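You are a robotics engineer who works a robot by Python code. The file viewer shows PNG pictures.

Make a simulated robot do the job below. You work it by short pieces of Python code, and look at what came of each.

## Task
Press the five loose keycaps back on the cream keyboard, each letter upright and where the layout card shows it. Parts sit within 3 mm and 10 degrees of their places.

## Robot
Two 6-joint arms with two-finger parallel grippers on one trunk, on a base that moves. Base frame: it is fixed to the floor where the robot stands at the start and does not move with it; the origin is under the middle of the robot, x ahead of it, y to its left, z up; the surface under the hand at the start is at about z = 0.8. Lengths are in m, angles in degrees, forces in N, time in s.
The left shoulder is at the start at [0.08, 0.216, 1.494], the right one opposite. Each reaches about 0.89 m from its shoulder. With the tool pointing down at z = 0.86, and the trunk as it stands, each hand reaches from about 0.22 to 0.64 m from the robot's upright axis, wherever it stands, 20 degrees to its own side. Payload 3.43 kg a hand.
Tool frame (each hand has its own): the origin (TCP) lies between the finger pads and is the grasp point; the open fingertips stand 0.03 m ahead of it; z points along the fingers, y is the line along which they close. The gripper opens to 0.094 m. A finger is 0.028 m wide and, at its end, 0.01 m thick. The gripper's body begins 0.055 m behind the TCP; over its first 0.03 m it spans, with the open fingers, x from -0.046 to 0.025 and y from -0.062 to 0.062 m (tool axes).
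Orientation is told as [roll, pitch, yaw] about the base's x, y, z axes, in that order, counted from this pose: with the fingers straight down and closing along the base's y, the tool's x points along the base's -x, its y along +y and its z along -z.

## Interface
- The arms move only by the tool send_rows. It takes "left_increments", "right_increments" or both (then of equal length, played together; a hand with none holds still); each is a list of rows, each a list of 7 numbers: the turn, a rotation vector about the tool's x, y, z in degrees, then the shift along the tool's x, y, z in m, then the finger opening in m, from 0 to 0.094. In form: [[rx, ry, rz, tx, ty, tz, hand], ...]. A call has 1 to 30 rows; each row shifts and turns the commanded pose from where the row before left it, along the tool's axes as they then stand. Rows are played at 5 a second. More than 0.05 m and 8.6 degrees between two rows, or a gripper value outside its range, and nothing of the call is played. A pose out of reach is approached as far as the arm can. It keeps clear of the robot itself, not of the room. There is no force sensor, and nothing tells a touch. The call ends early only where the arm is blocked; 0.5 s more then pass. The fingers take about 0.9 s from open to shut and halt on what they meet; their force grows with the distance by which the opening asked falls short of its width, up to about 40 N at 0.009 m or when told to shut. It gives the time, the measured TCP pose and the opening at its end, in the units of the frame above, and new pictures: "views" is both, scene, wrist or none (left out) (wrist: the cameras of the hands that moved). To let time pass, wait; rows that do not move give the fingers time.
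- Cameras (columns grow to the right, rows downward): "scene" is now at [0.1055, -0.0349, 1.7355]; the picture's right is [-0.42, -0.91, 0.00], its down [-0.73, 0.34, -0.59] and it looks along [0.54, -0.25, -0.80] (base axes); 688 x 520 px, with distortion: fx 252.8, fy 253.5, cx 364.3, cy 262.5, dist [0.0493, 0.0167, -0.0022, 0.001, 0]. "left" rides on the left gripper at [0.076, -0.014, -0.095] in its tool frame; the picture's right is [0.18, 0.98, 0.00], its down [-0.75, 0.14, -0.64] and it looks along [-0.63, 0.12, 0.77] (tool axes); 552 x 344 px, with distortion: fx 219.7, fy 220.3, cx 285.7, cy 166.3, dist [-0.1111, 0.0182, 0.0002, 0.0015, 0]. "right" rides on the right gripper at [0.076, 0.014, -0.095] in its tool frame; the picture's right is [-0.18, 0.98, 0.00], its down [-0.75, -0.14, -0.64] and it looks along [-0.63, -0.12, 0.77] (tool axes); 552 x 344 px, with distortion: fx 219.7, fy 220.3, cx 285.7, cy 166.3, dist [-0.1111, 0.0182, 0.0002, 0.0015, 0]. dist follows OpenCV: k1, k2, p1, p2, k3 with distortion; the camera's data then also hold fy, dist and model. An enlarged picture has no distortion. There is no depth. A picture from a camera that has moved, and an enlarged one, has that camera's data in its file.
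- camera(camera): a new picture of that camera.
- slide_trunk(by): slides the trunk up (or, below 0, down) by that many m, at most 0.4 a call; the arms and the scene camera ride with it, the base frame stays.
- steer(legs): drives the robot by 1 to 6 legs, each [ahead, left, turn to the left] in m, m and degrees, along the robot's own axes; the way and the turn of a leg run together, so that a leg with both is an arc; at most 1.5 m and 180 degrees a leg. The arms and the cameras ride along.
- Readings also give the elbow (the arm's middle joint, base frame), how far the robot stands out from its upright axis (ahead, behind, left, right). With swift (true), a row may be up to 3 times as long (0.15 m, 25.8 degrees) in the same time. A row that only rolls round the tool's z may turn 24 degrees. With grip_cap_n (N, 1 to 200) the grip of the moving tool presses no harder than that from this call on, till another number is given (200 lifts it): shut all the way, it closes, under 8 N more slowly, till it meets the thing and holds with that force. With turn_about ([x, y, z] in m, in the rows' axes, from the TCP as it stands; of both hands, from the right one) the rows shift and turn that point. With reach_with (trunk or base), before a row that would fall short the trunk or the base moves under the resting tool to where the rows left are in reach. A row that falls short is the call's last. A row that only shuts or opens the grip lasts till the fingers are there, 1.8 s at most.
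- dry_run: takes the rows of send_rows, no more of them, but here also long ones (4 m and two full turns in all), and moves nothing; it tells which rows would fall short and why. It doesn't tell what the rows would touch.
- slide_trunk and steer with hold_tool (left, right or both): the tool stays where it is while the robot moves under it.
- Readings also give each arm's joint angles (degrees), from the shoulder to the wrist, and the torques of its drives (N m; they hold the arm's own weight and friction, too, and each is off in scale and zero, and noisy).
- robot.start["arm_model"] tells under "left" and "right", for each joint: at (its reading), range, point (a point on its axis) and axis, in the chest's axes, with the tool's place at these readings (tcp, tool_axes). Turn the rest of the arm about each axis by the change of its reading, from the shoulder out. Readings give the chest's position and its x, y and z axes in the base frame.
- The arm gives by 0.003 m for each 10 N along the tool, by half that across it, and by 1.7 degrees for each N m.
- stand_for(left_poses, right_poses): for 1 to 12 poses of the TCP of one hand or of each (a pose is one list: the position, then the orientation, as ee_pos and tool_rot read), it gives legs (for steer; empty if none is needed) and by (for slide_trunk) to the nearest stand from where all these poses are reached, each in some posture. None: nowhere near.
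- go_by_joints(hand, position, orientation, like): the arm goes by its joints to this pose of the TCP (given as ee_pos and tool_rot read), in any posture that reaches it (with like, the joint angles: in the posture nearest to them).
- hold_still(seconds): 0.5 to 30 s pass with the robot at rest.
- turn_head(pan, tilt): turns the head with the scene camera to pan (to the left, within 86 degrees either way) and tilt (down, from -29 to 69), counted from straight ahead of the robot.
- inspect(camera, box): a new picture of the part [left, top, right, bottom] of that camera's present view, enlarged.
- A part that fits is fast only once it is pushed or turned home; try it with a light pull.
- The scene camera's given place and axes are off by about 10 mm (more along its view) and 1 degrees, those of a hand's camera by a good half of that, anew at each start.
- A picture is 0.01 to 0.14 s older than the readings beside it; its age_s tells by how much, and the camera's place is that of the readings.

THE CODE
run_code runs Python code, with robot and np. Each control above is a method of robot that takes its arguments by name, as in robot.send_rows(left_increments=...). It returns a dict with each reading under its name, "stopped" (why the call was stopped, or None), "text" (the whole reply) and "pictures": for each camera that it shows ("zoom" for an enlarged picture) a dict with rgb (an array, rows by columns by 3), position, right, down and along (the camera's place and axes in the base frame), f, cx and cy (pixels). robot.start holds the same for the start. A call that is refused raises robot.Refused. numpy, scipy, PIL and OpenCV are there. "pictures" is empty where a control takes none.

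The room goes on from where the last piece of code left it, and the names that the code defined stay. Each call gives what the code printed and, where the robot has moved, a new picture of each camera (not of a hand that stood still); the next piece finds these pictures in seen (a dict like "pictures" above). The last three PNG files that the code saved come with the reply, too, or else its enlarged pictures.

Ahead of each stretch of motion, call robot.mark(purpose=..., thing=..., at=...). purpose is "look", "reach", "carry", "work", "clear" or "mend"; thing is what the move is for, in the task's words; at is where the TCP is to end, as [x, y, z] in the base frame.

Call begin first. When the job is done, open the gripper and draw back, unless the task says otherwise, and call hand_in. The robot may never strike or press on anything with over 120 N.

Request:
begin()

```text
The code runs in /workdir/runs/start0.
clock: 0.0
left_ee_pos: [0.6145, -0.0088, 1.154]
left_tool_rot: [0.0, 0.0, -0.1]
left_opening: 0.0943
left_joint angles: [-22.9, 43.6, 0.0, 71.6, 0.0, -115.2, 22.8]
left_joint torques: [-0.07, 20.81, -0.64, 7.64, 0.09, -0.11, 0.02]
left_elbow: [0.334, 0.1102, 1.2566]
right_ee_pos: [0.4798, -0.4159, 1.024]
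right_tool_rot: [0.1, 0.0, 0.1]
right_opening: 0.0942
right_joint angles: [26.5, 16.0, 0.0, 93.9, 0.0, -109.9, -26.5]
right_joint torques: [-0.01, 16.34, 0.14, 6.34, 0.05, -0.03, -0.14]
right_elbow: [0.2031, -0.2759, 1.1542]
trunk travel left (down, up): [-0.826, 0.014]
robot x, y, heading: [0.0019, -0.002, 0.0]
stands out: [0.666, 0.375, 0.379, 0.477]
chest position: [0.0, 0.0006, 1.4926]
chest axes: [[1.0, 0.0, -0.0003], [0.0, 1.0, 0.0001], [0.0003, -0.0001, 1.0]]
head pan, tilt: [-24.9, 53.5]
at 0 s; pictures: scene, right, left
```

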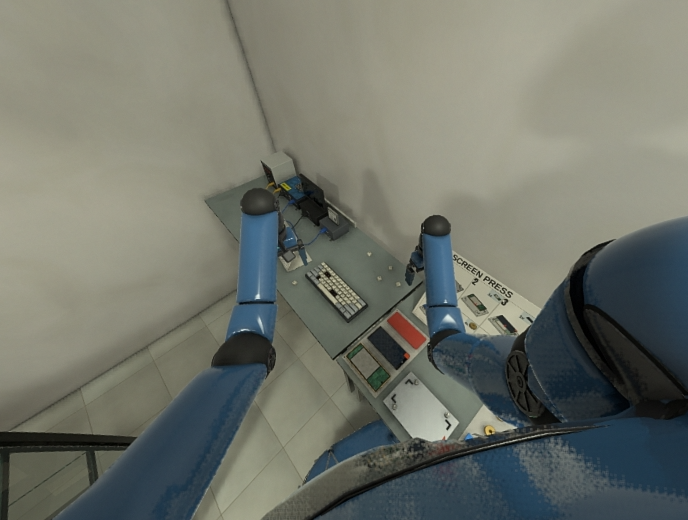

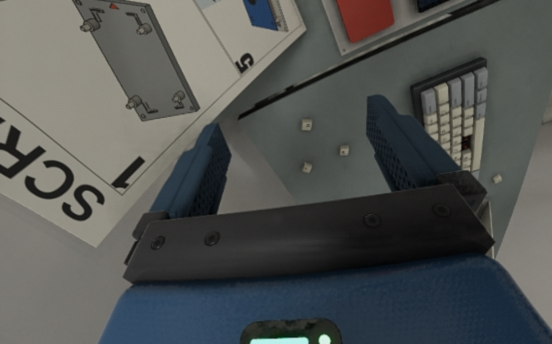

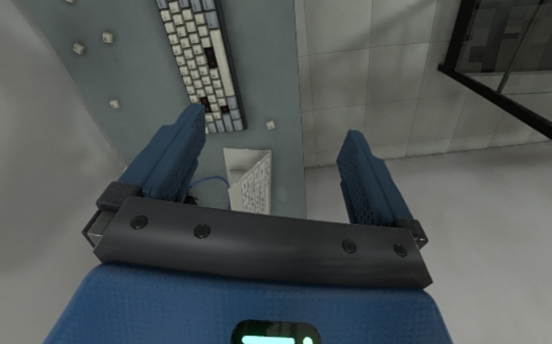

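```python
import numpy as np, cv2
from PIL import Image
print(robot.start.keys())
for k,v in robot.start['pictures'].items():
    print(k, {a:b for a,b in v.items() if a!='rgb'})
print(robot.start['arm_model'])
r=robot.inspect(camera='scene', box=[270,220,420,335])
z=r['pictures']['zoom']; print(z['rgb'].shape, {a:b for a,b in z.items() if a!='rgb'})
Image.fromarray(z['rgb']).save('z1.png')
z1=z
r=robot.inspect(camera='left', box=[140,0,310,150])
z2=r['pictures']['zoom']
Image.fromarray(z2['rgb']).save('z2.png')
r=robot.inspect(camera='left', box=[205,135,305,225])
z3=r['pictures']['zoom']
Image.fromarray(z3['rgb']).save('z3.png')
```

```text
dict_keys(['stopped', 'text', 'clock', 'left_ee_pos', 'left_tool_rot', 'left_opening', 'left_joint angles', 'left_joint torques', 'left_elbow', 'right_ee_pos', 'right_tool_rot', 'right_opening', 'right_joint angles', 'right_joint torques', 'right_elbow', 'trunk travel left (down, up)', 'robot x, y, heading', 'stands out', 'chest position', 'chest axes', 'head pan, tilt', 'pictures', 'arm_model'])
scene {'position': array([ 0.1055, -0.0349,  1.7355]), 'right': array([-0.4204, -0.9073,  0.    ]), 'down': array([-0.7294,  0.338 , -0.5948]), 'along': array([ 0.5397, -0.2501, -0.8039]), 'f': 252.8, 'cx': 364.3, 'cy': 262.5, 'fy': 253.5, 'dist': array([ 0.0493,  0.0167, -0.0022,  0.001 ,  0.    ]), 'model': 'radial', 'age_s': 0.037}
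right {'position': array([ 0.4029, -0.4012,  1.1182]), 'right': array([1.835e-01, 9.830e-01, 3.000e-04]), 'down': array([ 0.7539, -0.1408,  0.6417]), 'along': array([ 0.6308, -0.1175, -0.7669]), 'f': 219.7, 'cx': 285.7, 'cy': 166.3, 'fy': 220.3, 'dist': array([-0.1111,  0.0182,  0.0002,  0.0015,  0.    ]), 'model': 'radial', 'age_s': 0.036}
left {'position': array([ 0.5384, -0.0238,  1.2485]), 'right': array([-1.844e-01,  9.829e-01,  3.000e-04]), 'down': array([0.7529, 0.1411, 0.6429]), 'along': array([ 0.6319,  0.1187, -0.7659]), 'f': 219.7, 'cx': 285.7, 'cy': 166.3, 'fy': 220.3, 'dist': array([-0.1111,  0.0182,  0.0002,  0.0015,  0.    ]), 'model': 'radial', 'age_s': 0.045}
{'left': {'at': [-22.87, 43.57, 0.0, 71.64, -0.04, -115.17, 22.79], 'range': [[-107.0, 107.0], [-66.0, 124.0], [0.0, 0.0], [2.0, 147.0], [-164.0, 164.0], [-115.0, 115.0], [-172.0, 172.0]], 'point': [[0.0796, 0.2158, 0.1021], [0.0796, 0.2158, 0.0002], [0.1487, 0.1866, -0.0785], [0.3346, 0.1083, -0.2368], [0.4338, 0.0664, -0.227], [0.6138, -0.0095, -0.1349], [0.6139, -0.0095, -0.2049]], 'axis': [[-0.0003, 0.0001, 1.0], [-0.3886, -0.9214, 0.0], [0.0, 0.0, 0.0], [-0.3886, -0.9214, 0.0], [-0.8335, 0.3515, -0.4262], [-0.3883, -0.9215, -0.0006], [-0.0012, -0.0001, 1.0]], 'slides': [False, False, False, False, False, False, False], 'tcp': [0.614, -0.0095, -0.3399], 'tool_axes': [[-1.0, 0.0011, -0.0012], [0.0011, 1.0, 0.0001], [0.0012, 0.0001, -1.0]]}, 'right': {'at': [26.52, 15.97, 0.0, 93.91, 0.0, -109.88, -26.51], 'range': [[-107.0, 107.0], [-66.0, 124.0], [0.0, 0.0], [2.0, 147.0], [-164.0, 164.0], [-115.0, 115.0], [-172.0, 172.0]], 'point': [[0.0796, -0.2155, 0.1021], [0.0796, -0.2155, 0.0003], [0.1064, -0.2288, -0.1043], [0.2007, -0.2759, -0.338], [0.2975, -0.3242, -0.3382], [0.4792, -0.4148, -0.2647],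 [0.4792, -0.4149, -0.3347]], 'axis': [[0.0003, -0.0001, -1.0], [-0.4465, -0.8948, 0.0], [0.0, 0.0, 0.0], [-0.4465, -0.8948, 0.0], [0.8414, -0.4198, 0.3403], [-0.4465, -0.8948, 0.0], [0.0002, -0.0001, -1.0]], 'slides': [False, False, False, False, False, False, False], 'tcp': [0.4792, -0.4149, -0.4697], 'tool_axes': [[-1.0, 0.0001, -0.0002], [0.0001, 1.0, -0.0001], [0.0002, -0.0001, -1.0]]}}
(516, 688, 3) {'position': array([ 0.1055, -0.0349,  1.7355]), 'right': array([-0.4204, -0.9073,  0.    ]), 'down': array([-0.7294,  0.338 , -0.5948]), 'along': array([ 0.5397, -0.2501, -0.8039]), 'f': 1140.3, 'cx': 430.1, 'cy': 190.7, 'age_s': 0.037}
at 0 s; pictures: z1.png, z2.png, z3.png
```

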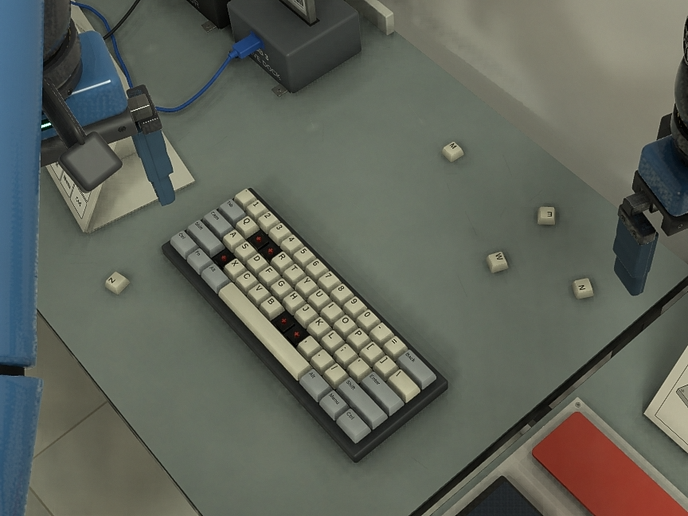

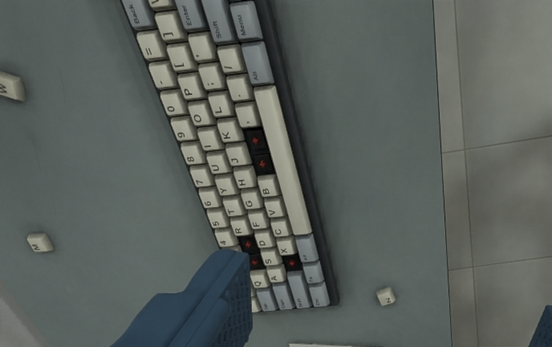

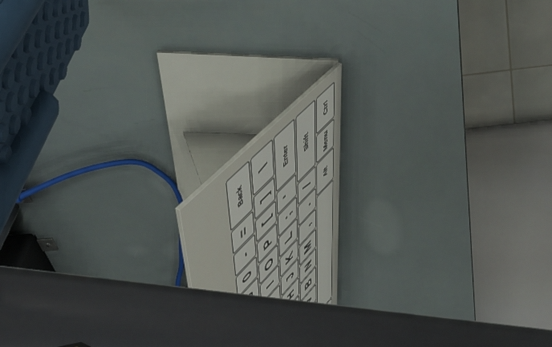

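```python
def zoom(cam, box, name=None, up=1):
    r=robot.inspect(camera=cam, box=[int(round(b)) for b in box])
    z=r['pictures']['zoom']
    if name:
        im=Image.fromarray(z['rgb'])
        if up!=1: im=im.resize((im.width*up,im.height*up),Image.BICUBIC)
        im.save(name)
    return z
zc=zoom('left',[220,140,290,220],'a.png',2)
zs1=zoom('scene',[358,243,408,293],'b.png',2)
zr1=zoom('right',[285,110,365,180],'c.png',2)
for z in (zc,zs1,zr1): print(z['rgb'].shape,z['f'],z['cx'],z['cy'])
```

```text
(347, 552, 3) 938.6 409.7 113.4
(516, 688, 3) 2618.9 150.7 200.8
(347, 552, 3) 1069.1 80.7 279.2
at 0 s; pictures: a.png, b.png, c.png
```

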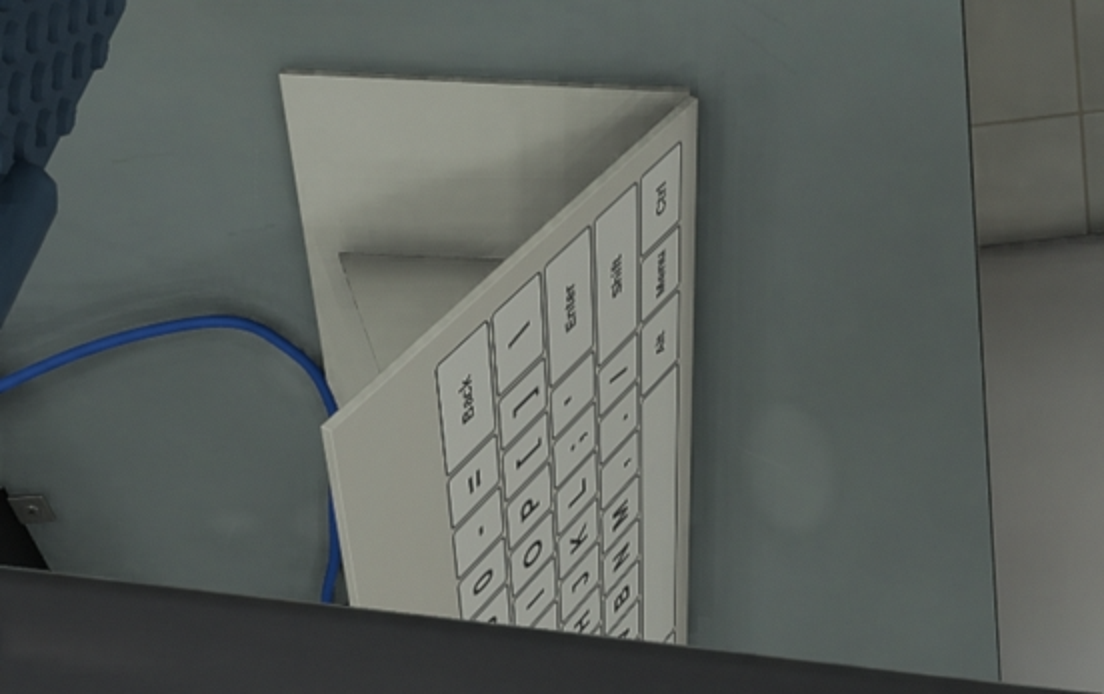

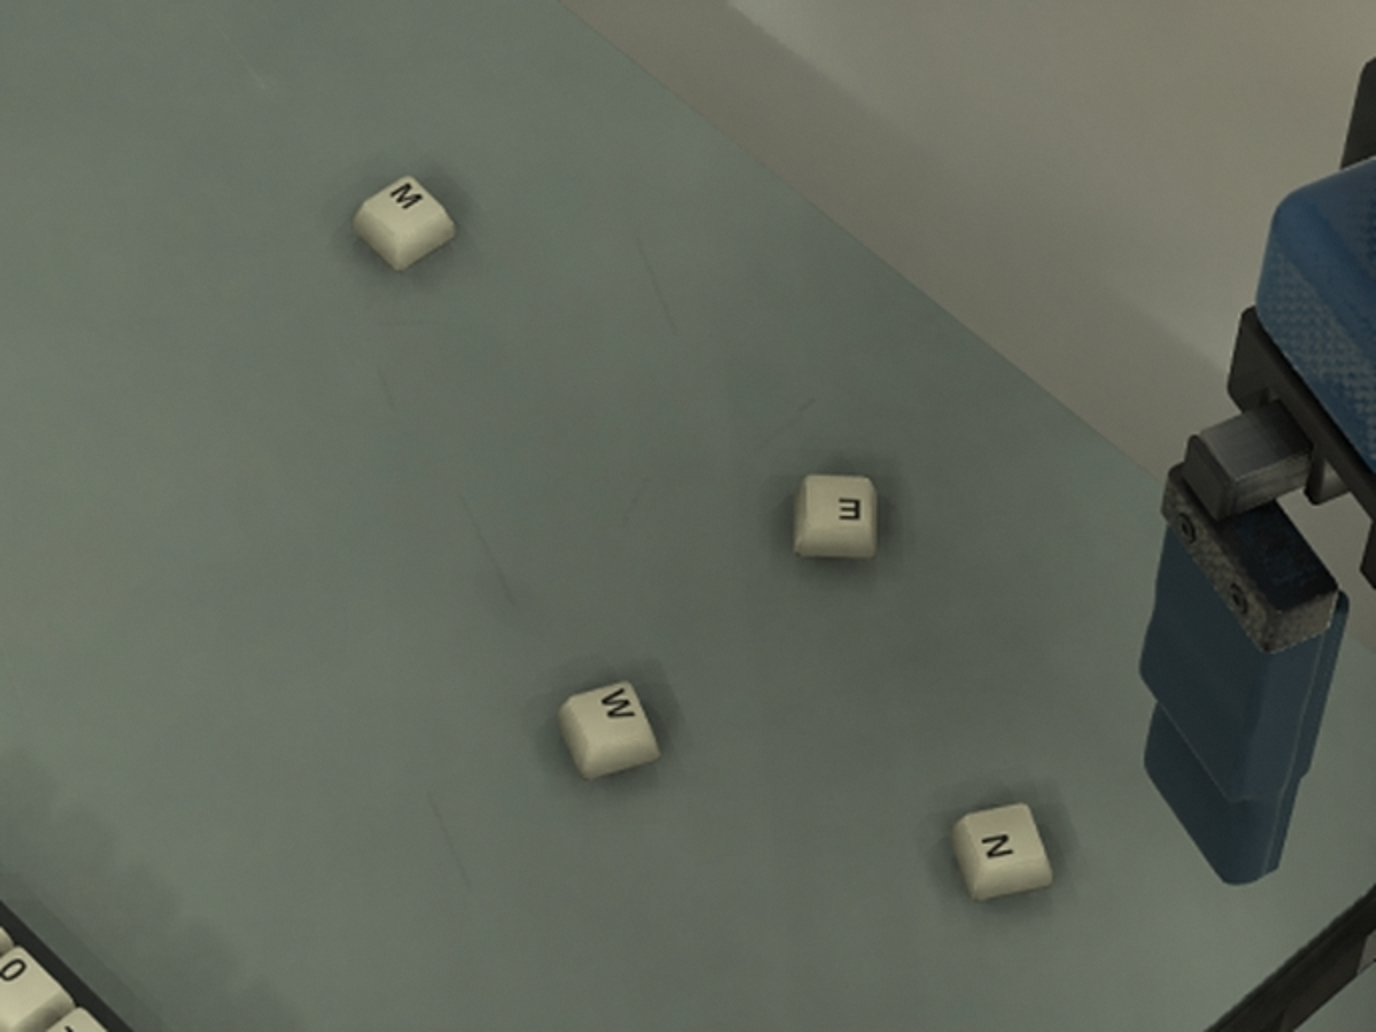

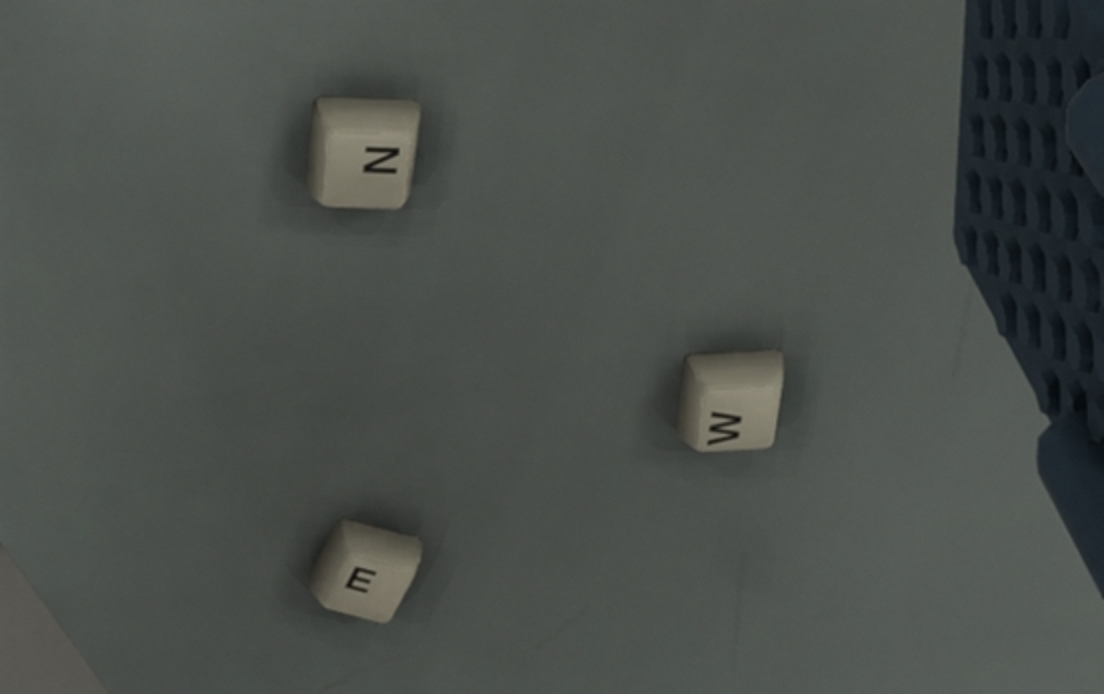

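```python
zs2=zoom('scene',[285,252,345,297],'a.png',2)
zs3=zoom('scene',[315,280,375,325],'b.png',2)
zl1=zoom('left',[190,85,285,145],'c.png',2)
for z in (zs2,zs3,zl1): print(z['rgb'].shape,z['f'],z['cx'],z['cy'])
```

```text
(516, 688, 3) 2906.3 908.9 120.4
(516, 688, 3) 2900.0 565.0 -199.1
(347, 552, 3) 1207.9 552.0 463.7
at 0 s; pictures: a.png, b.png, c.png
```

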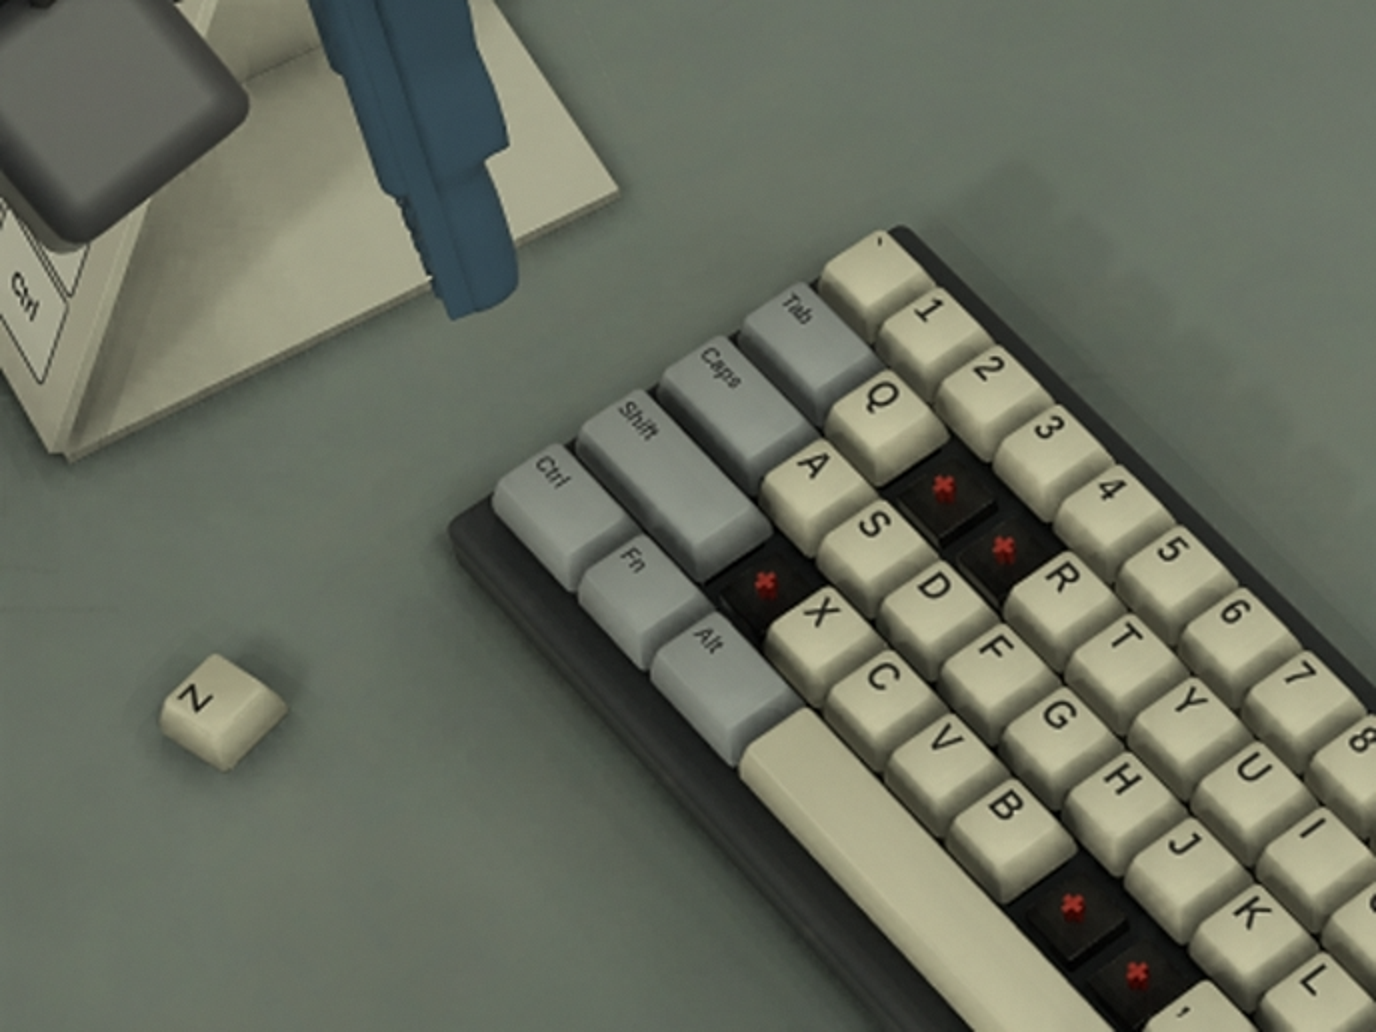

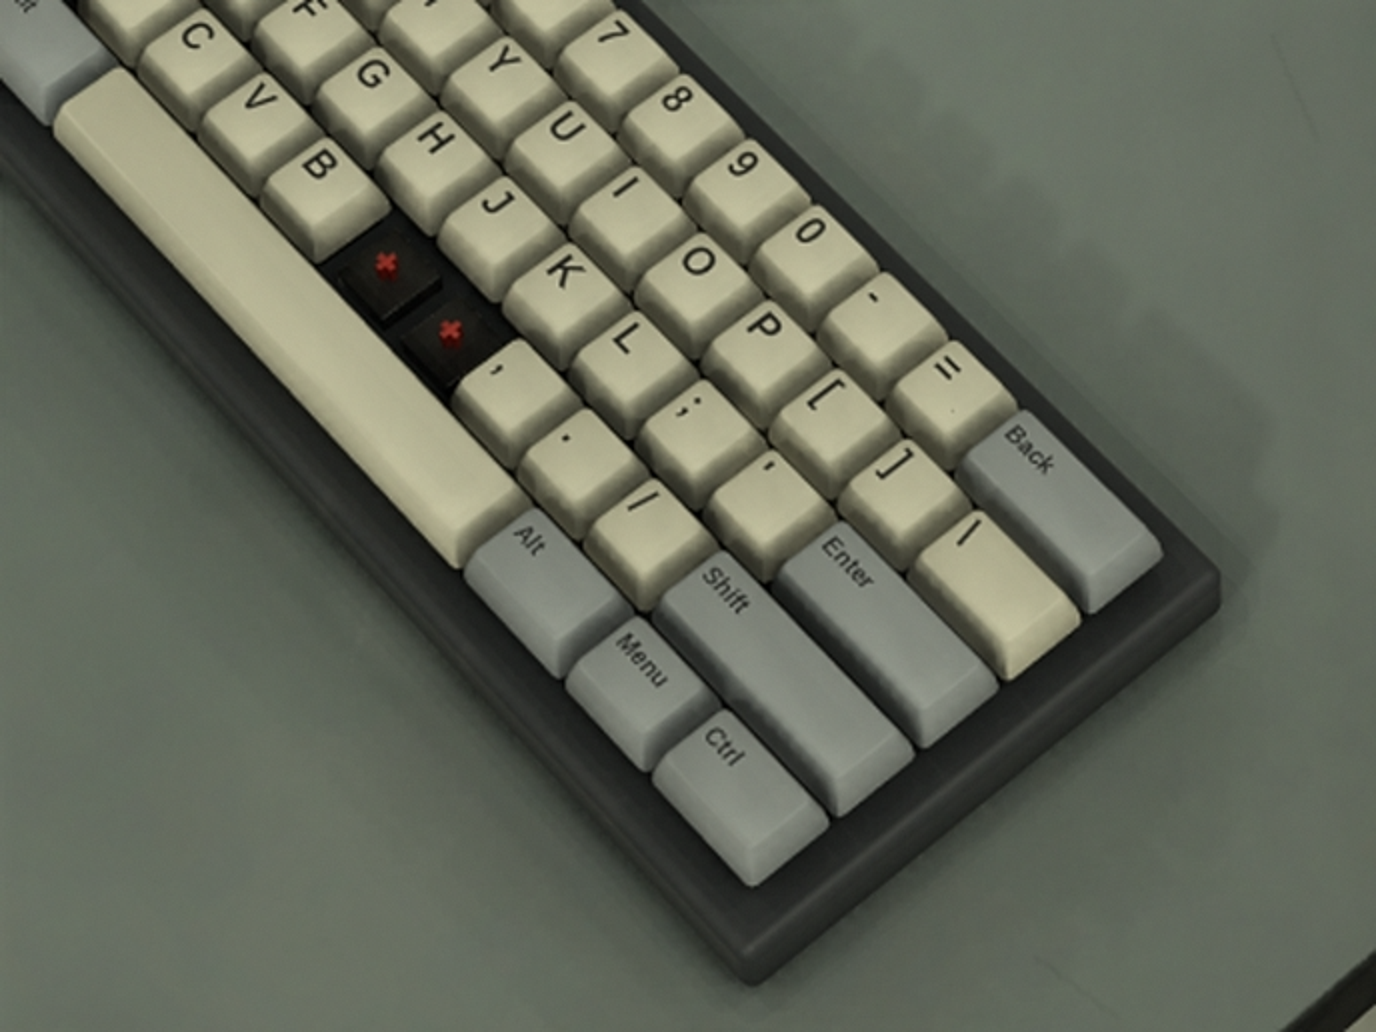

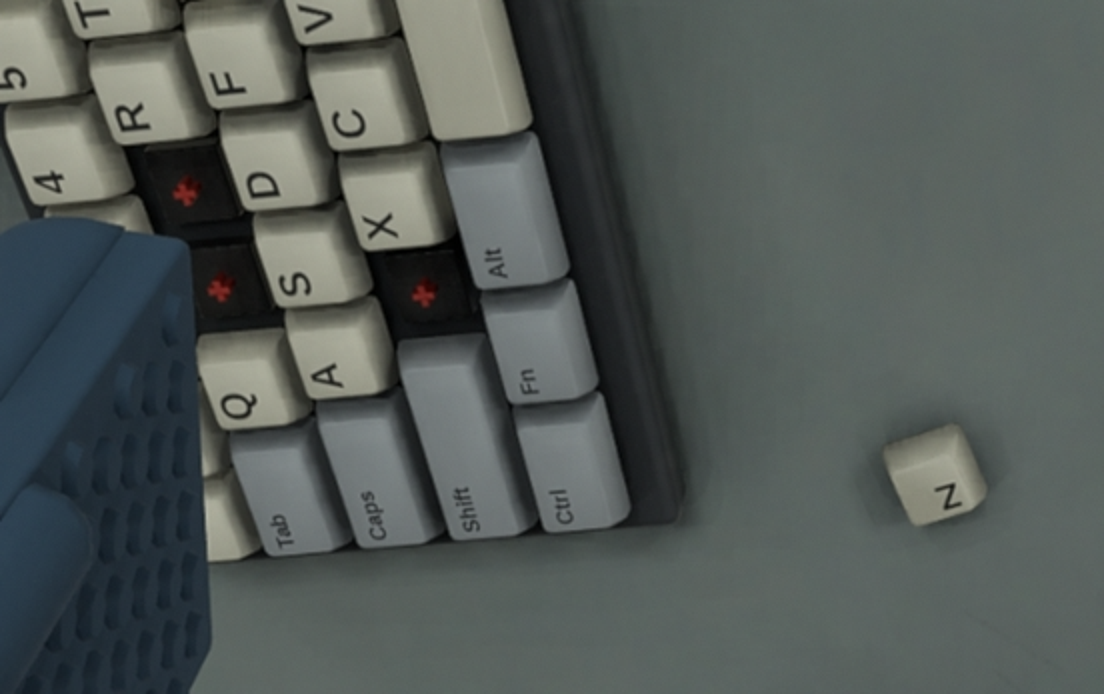

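```python
zl2=zoom('left',[160,20,255,80],'a.png',2)
zr2=zoom('right',[405,95,515,195],'b.png',2)
zl3=zoom('left',[45,10,145,115],'c.png',2)
for z in (zl2,zr2,zl3): print(z['rgb'].shape,z['f'],z['cx'],z['cy'])
```

```text
(347, 552, 3) 1051.2 682.2 767.1
(347, 552, 3) 669.4 -310.4 248.0
(347, 552, 3) 571.4 847.3 487.4
at 0 s; pictures: a.png, b.png, c.png
```

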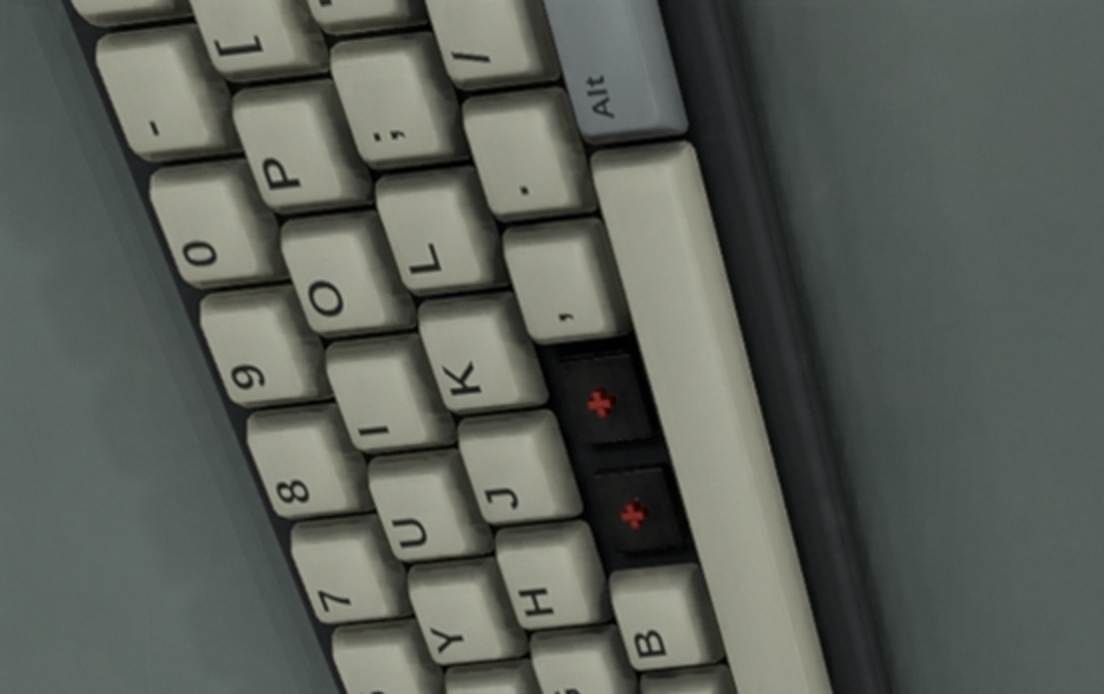

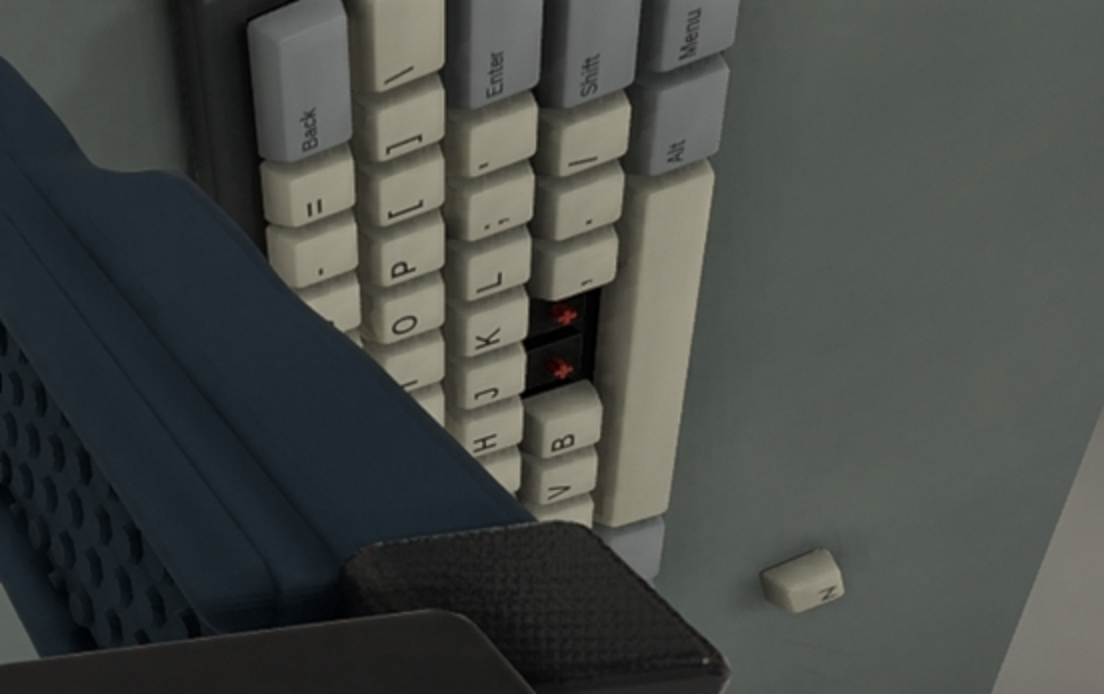

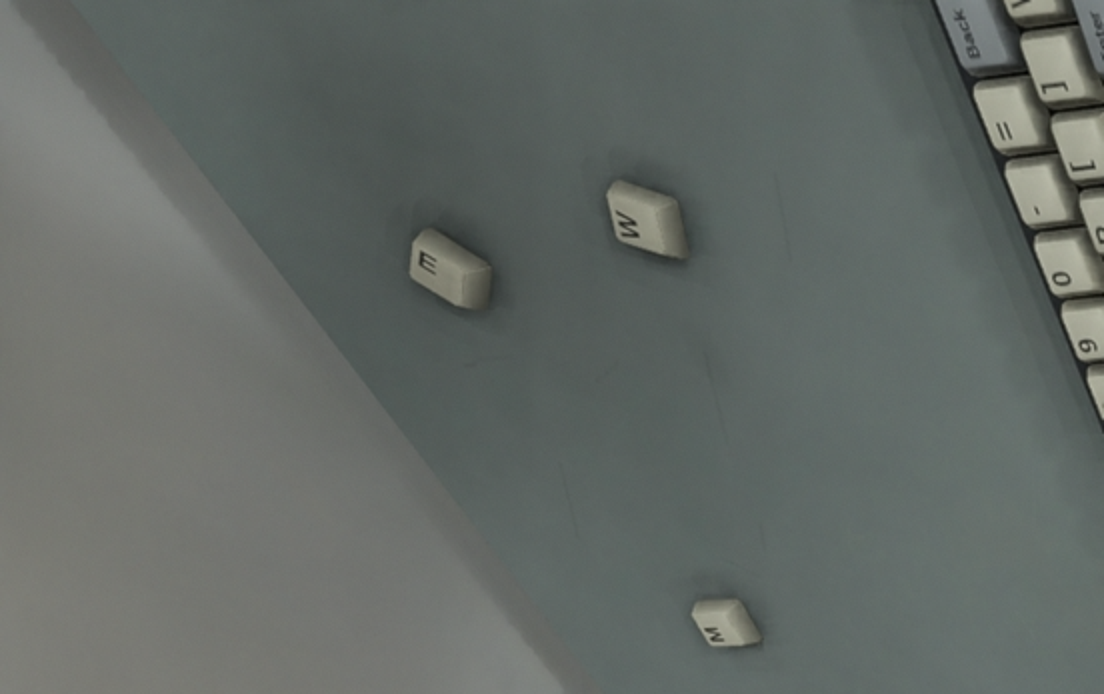

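```python
def ray(z,u,v,up=1):
    # pixel in image upscaled by 'up'
    u=(u+0.5)/up-0.5; v=(v+0.5)/up-0.5
    if 'dist' in z and z.get('dist') is not None:
        K=np.array([[z['f'],0,z['cx']],[0,z['fy'],z['cy']],[0,0,1]])
        x,y=cv2.undistortPointsIter(np.array([[[u,v]]],float),K,np.array(z['dist']),None,None,(3,100,1e-9))[0,0]
    else:
        x=(u-z['cx'])/z['f']; y=(v-z['cy'])/z.get('fy',z['f'])
    d=z['along']+x*z['right']+y*z['down']
    return np.array(z['position']),d/np.linalg.norm(d)
def tri(rays):
    A=np.zeros((3,3));b=np.zeros(3)
    for p,d in rays:
        M=np.eye(3)-np.outer(d,d);A+=M;b+=M@p
    X=np.linalg.solve(A,b)
    return X,[float(np.linalg.norm(np.cross(X-p,d))) for p,d in rays]
def onz(r,z):
    p,d=r; return p+d*(z-p[2])/d[2]
np.set_printoptions(precision=4,suppress=True)
obs={
 'sM':[ray(zs3,450,330,2),ray(zl2,600,402,2),ray(zr2,567,316,2)],
 'sN':[ray(zs3,387,263,2),ray(zl2,633,514,2),ray(zr2,563,370,2)],
 'sZ':[ray(zs2,766,581,2),ray(zl1,424,293,2)],
 'sW':[ray(zs2,944,485,2),ray(zl1,220,289,2)],
 'sE':[ray(zs2,1004,546,2),ray(zl1,184,192,2)],
 'cZ':[ray(zs2,195,698,2),ray(zl1,948,496,2),ray(zr2,828,593,2)],
 'cW':[ray(zs1,618,704,2),ray(zl3,627,225,2),ray(zr1,724,428,2)],
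 'cE':[ray(zs1,849,509,2),ray(zl3,427,262,2),ray(zr1,361,579,2)],
 'cM':[ray(zs1,405,196,2),ray(zl3,714,634,2)],
 'cN':[ray(zs1,997,846,2),ray(zr1,381,160,2)],
}
for k,v in obs.items():
    X,e=tri(v); print(k,X,np.round(e,4), tri(v[1:])[0] if len(v)==3 else '')
```

```text
sM [ 0.6379 -0.1404  0.8242] [0.0142 0.0123 0.0044] [ 0.6437 -0.1398  0.8292]
sN [ 0.6556 -0.1351  0.8246] [0.0143 0.0125 0.004 ] [ 0.6615 -0.1345  0.8293]
sZ [ 0.7927 -0.1209  0.7433] [0.0106 0.0106] 
sW [ 0.7836 -0.1579  0.77  ] [0.0114 0.0114] 
sE [ 0.7641 -0.1641  0.7699] [0.0111 0.0111] 
cZ [ 0.7763 -0.0053  0.8107] [0.0156 0.0137 0.0026] [ 0.7825 -0.0068  0.8154]
cW [ 0.6415 -0.3487  0.8106] [0.0133 0.0109 0.0049] [ 0.6474 -0.3463  0.8139]
cE [ 0.6649 -0.4167  0.8106] [0.0129 0.0105 0.0049] [ 0.6709 -0.4142  0.8134]
cM [ 0.7931 -0.3784  0.7958] [0.0111 0.0111] 
cN [ 0.5571 -0.3971  0.8364] [0.0067 0.0067]
at 0 s; pictures: none, as the robot has not moved
```

```python
def proj(z,P):
    P=np.asarray(P,float); d=P-np.array(z['position'])
    X=d@z['right'];Y=d@z['down'];Z=d@z['along']
    x=X/Z;y=Y/Z
    if z.get('dist') is not None:
        k1,k2,p1,p2,k3=z['dist']; r2=x*x+y*y
        s=1+k1*r2+k2*r2*r2+k3*r2**3
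        x,y=x*s+2*p1*x*y+p2*(r2+2*x*x), y*s+p1*(r2+2*y*y)+2*p2*x*y
    u=z['f']*x+z['cx']; v=z.get('fy',z['f'])*y+z['cy']
    u=np.where(Z>0,u,-1e4)
    return np.stack([u,v],-1)
def ortho(z,h,x0,x1,y0,y1,res,grid=None):
    # up = +x, left = +y
    xs=np.arange(x1,x0,-res); ys=np.arange(y1,y0,-res)
    Xg,Yg=np.meshgrid(xs,ys,indexing='ij')
    uv=proj(z,np.stack([Xg,Yg,np.full_like(Xg,h)],-1)).astype(np.float32)
    im=cv2.remap(z['rgb'],uv[...,0],uv[...,1],cv2.INTER_CUBIC).copy()
    if grid:
        for x in np.arange(np.ceil(x0/grid)*grid,x1,grid):
            r=int(round((x1-x)/res)); cv2.line(im,(0,r),(im.shape[1],r),(255,255,0),1); cv2.putText(im,'%.2f'%x,(2,r-2),0,0.4,(255,0,0),1)
        for y in np.arange(np.ceil(y0/grid)*grid,y1,grid):
            c=int(round((y1-y)/res)); cv2.line(im,(c,0),(c,im.shape[0]),(255,255,0),1); cv2.putText(im,'%.2f'%y,(c+2,12),0,0.4,(255,0,0),1)
    return im
S0=robot.start['pictures']['scene']
Image.fromarray(ortho(S0,0.8,-0.5,1.8,-1.0,1.0,0.0025,0.2)).save('a.png')
Image.fromarray(ortho(S0,0.0,-0.5,2.2,-1.0,1.8,0.003,0.2)).save('b.png')
L0=robot.start['pictures']['left']
Image.fromarray(ortho(L0,0.0,-0.0,2.2,-0.4,1.8,0.003,0.2)).save('c.png')
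```

```text
at 0 s; pictures: a.png, b.png, c.png
```

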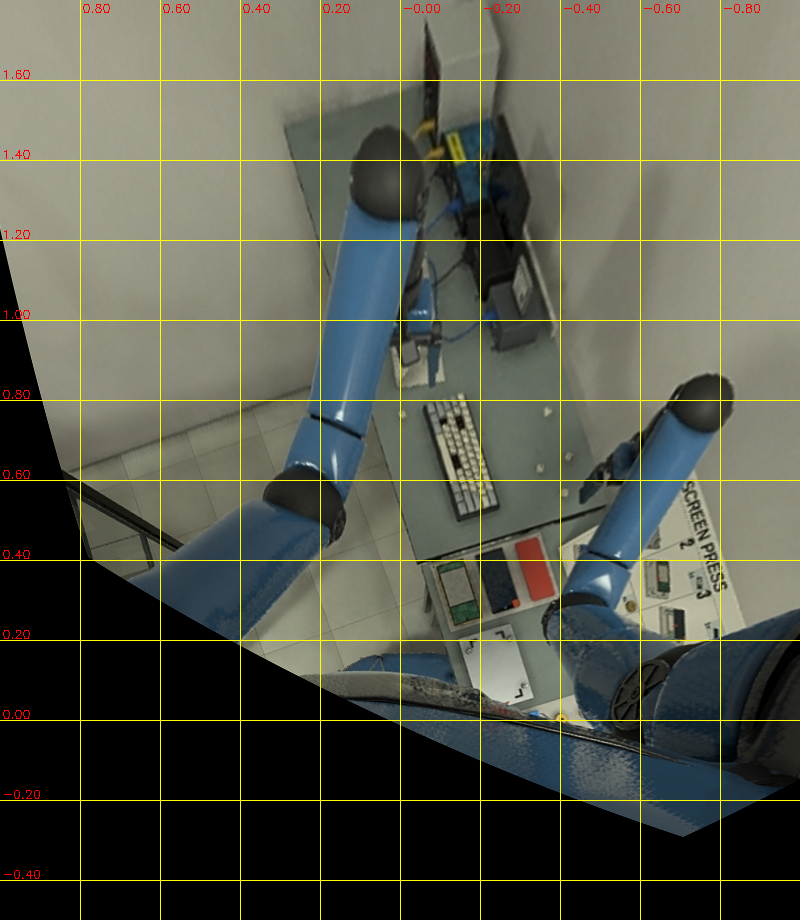

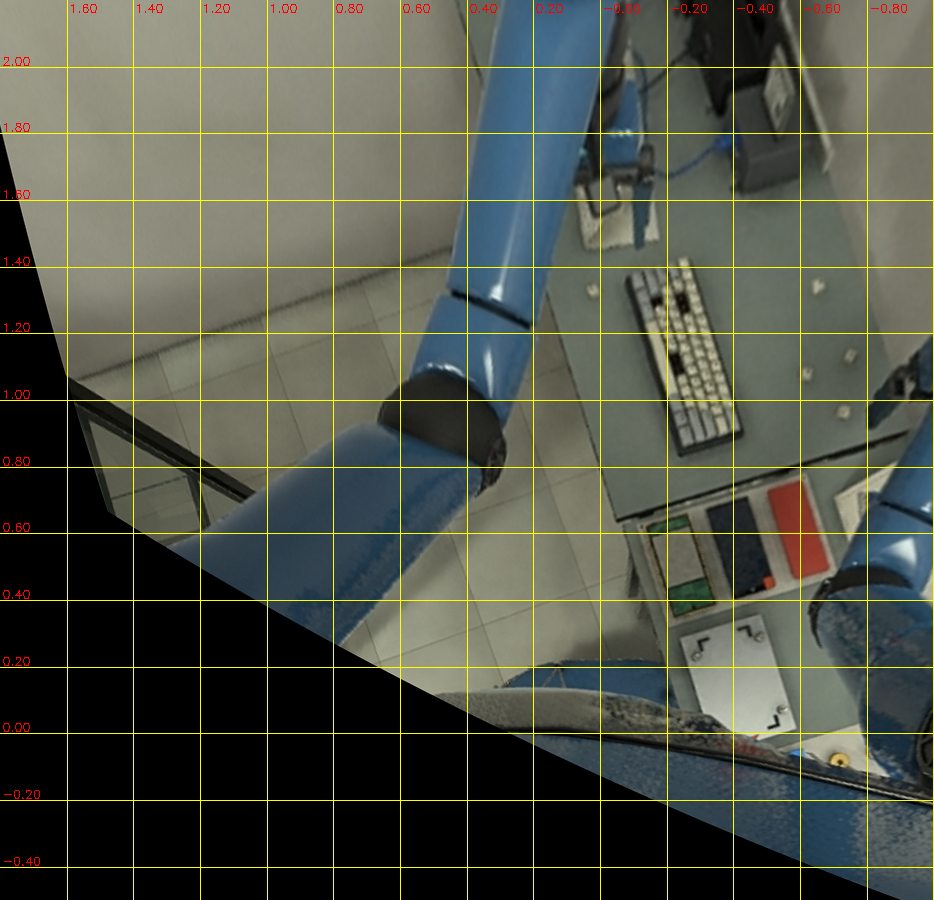

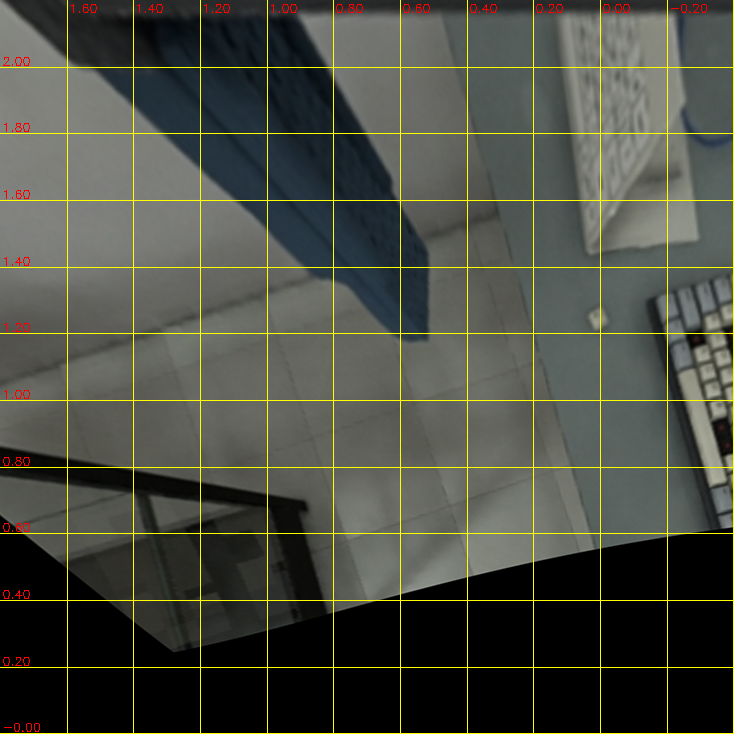

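```python
import time,pickle
def mosaic(cam, box, base, F=None):
    """sharp pinhole mosaic of the part box of the camera's view"""
    W,H=(688,520) if cam=='scene' else (552,344)
    tw,th=W/6.0,H/6.0
    l,t,r,b=box
    nx=max(1,int(np.ceil((r-l-8)/(tw-8)))); ny=max(1,int(np.ceil((b-t-8)/(th-8))))
    tiles=[]
    for j in range(ny):
        for i in range(nx):
            x0=l+(r-l-tw)*(i/(nx-1) if nx>1 else 0.5); y0=t+(b-t-th)*(j/(ny-1) if ny>1 else 0.5)
            x0=min(max(x0,0),W-tw); y0=min(max(y0,0),H-th)
            tiles.append(zoom(cam,[x0,y0,x0+tw,y0+th]))
    F=F or 6*base['f']
    xs=[];ys=[]
    for z in tiles:
        h,w=z['rgb'].shape[:2]
        xs+=[(0-z['cx'])/z['f'],(w-1-z['cx'])/z['f']]; ys+=[(0-z['cy'])/z['f'],(h-1-z['cy'])/z['f']]
    cx=-np.floor(min(xs)*F); cy=-np.floor(min(ys)*F)
    w=int(max(xs)*F+cx)+1; h=int(max(ys)*F+cy)+1
    acc=np.zeros((h,w,3),np.float32); ws=np.zeros((h,w),np.float32)
    for z in tiles:
        s=F/z['f']; M=np.array([[s,0,cx-s*z['cx']],[0,s,cy-s*z['cy']]])
        hh,ww=z['rgb'].shape[:2]
        wt=np.minimum.outer(np.minimum(np.arange(hh),np.arange(hh)[::-1]),np.minimum(np.arange(ww),np.arange(ww)[::-1])).astype(np.float32)
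        wt=np.clip(wt-1,0,None)**2
        a=cv2.warpAffine(z['rgb'].astype(np.float32),M,(w,h),flags=cv2.INTER_CUBIC,borderMode=cv2.BORDER_REPLICATE); wv=cv2.warpAffine(wt,M,(w,h))
        acc+=a*wv[...,None]; ws+=wv
    rgb=np.clip(acc/np.maximum(ws,1e-6)[...,None],0,255).astype(np.uint8)
    z=tiles[0]
    return dict(rgb=rgb,position=np.array(z['position']),right=np.array(z['right']),down=np.array(z['down']),along=np.array(z['along']),f=F,cx=cx,cy=cy,cam=cam)
R0=robot.start['pictures']['right']
t=time.time()
MS0=mosaic('scene',[280,240,420,330],S0)
ML0=mosaic('left',[50,0,290,145],L0)
MR0=mosaic('right',[290,50,510,195],R0)
print(time.time()-t,[m['rgb'].shape for m in (MS0,ML0,MR0)])
Image.fromarray(ML0['rgb']).save('a.png');Image.fromarray(MR0['rgb']).save('b.png')
zf=zoom('scene',[395,245,435,290],'c.png',2)
```

```text
14.14834713935852 [(538, 841, 3), (1090, 1764, 3), (1033, 1536, 3)]
at 0 s; pictures: a.png, b.png, c.png
```

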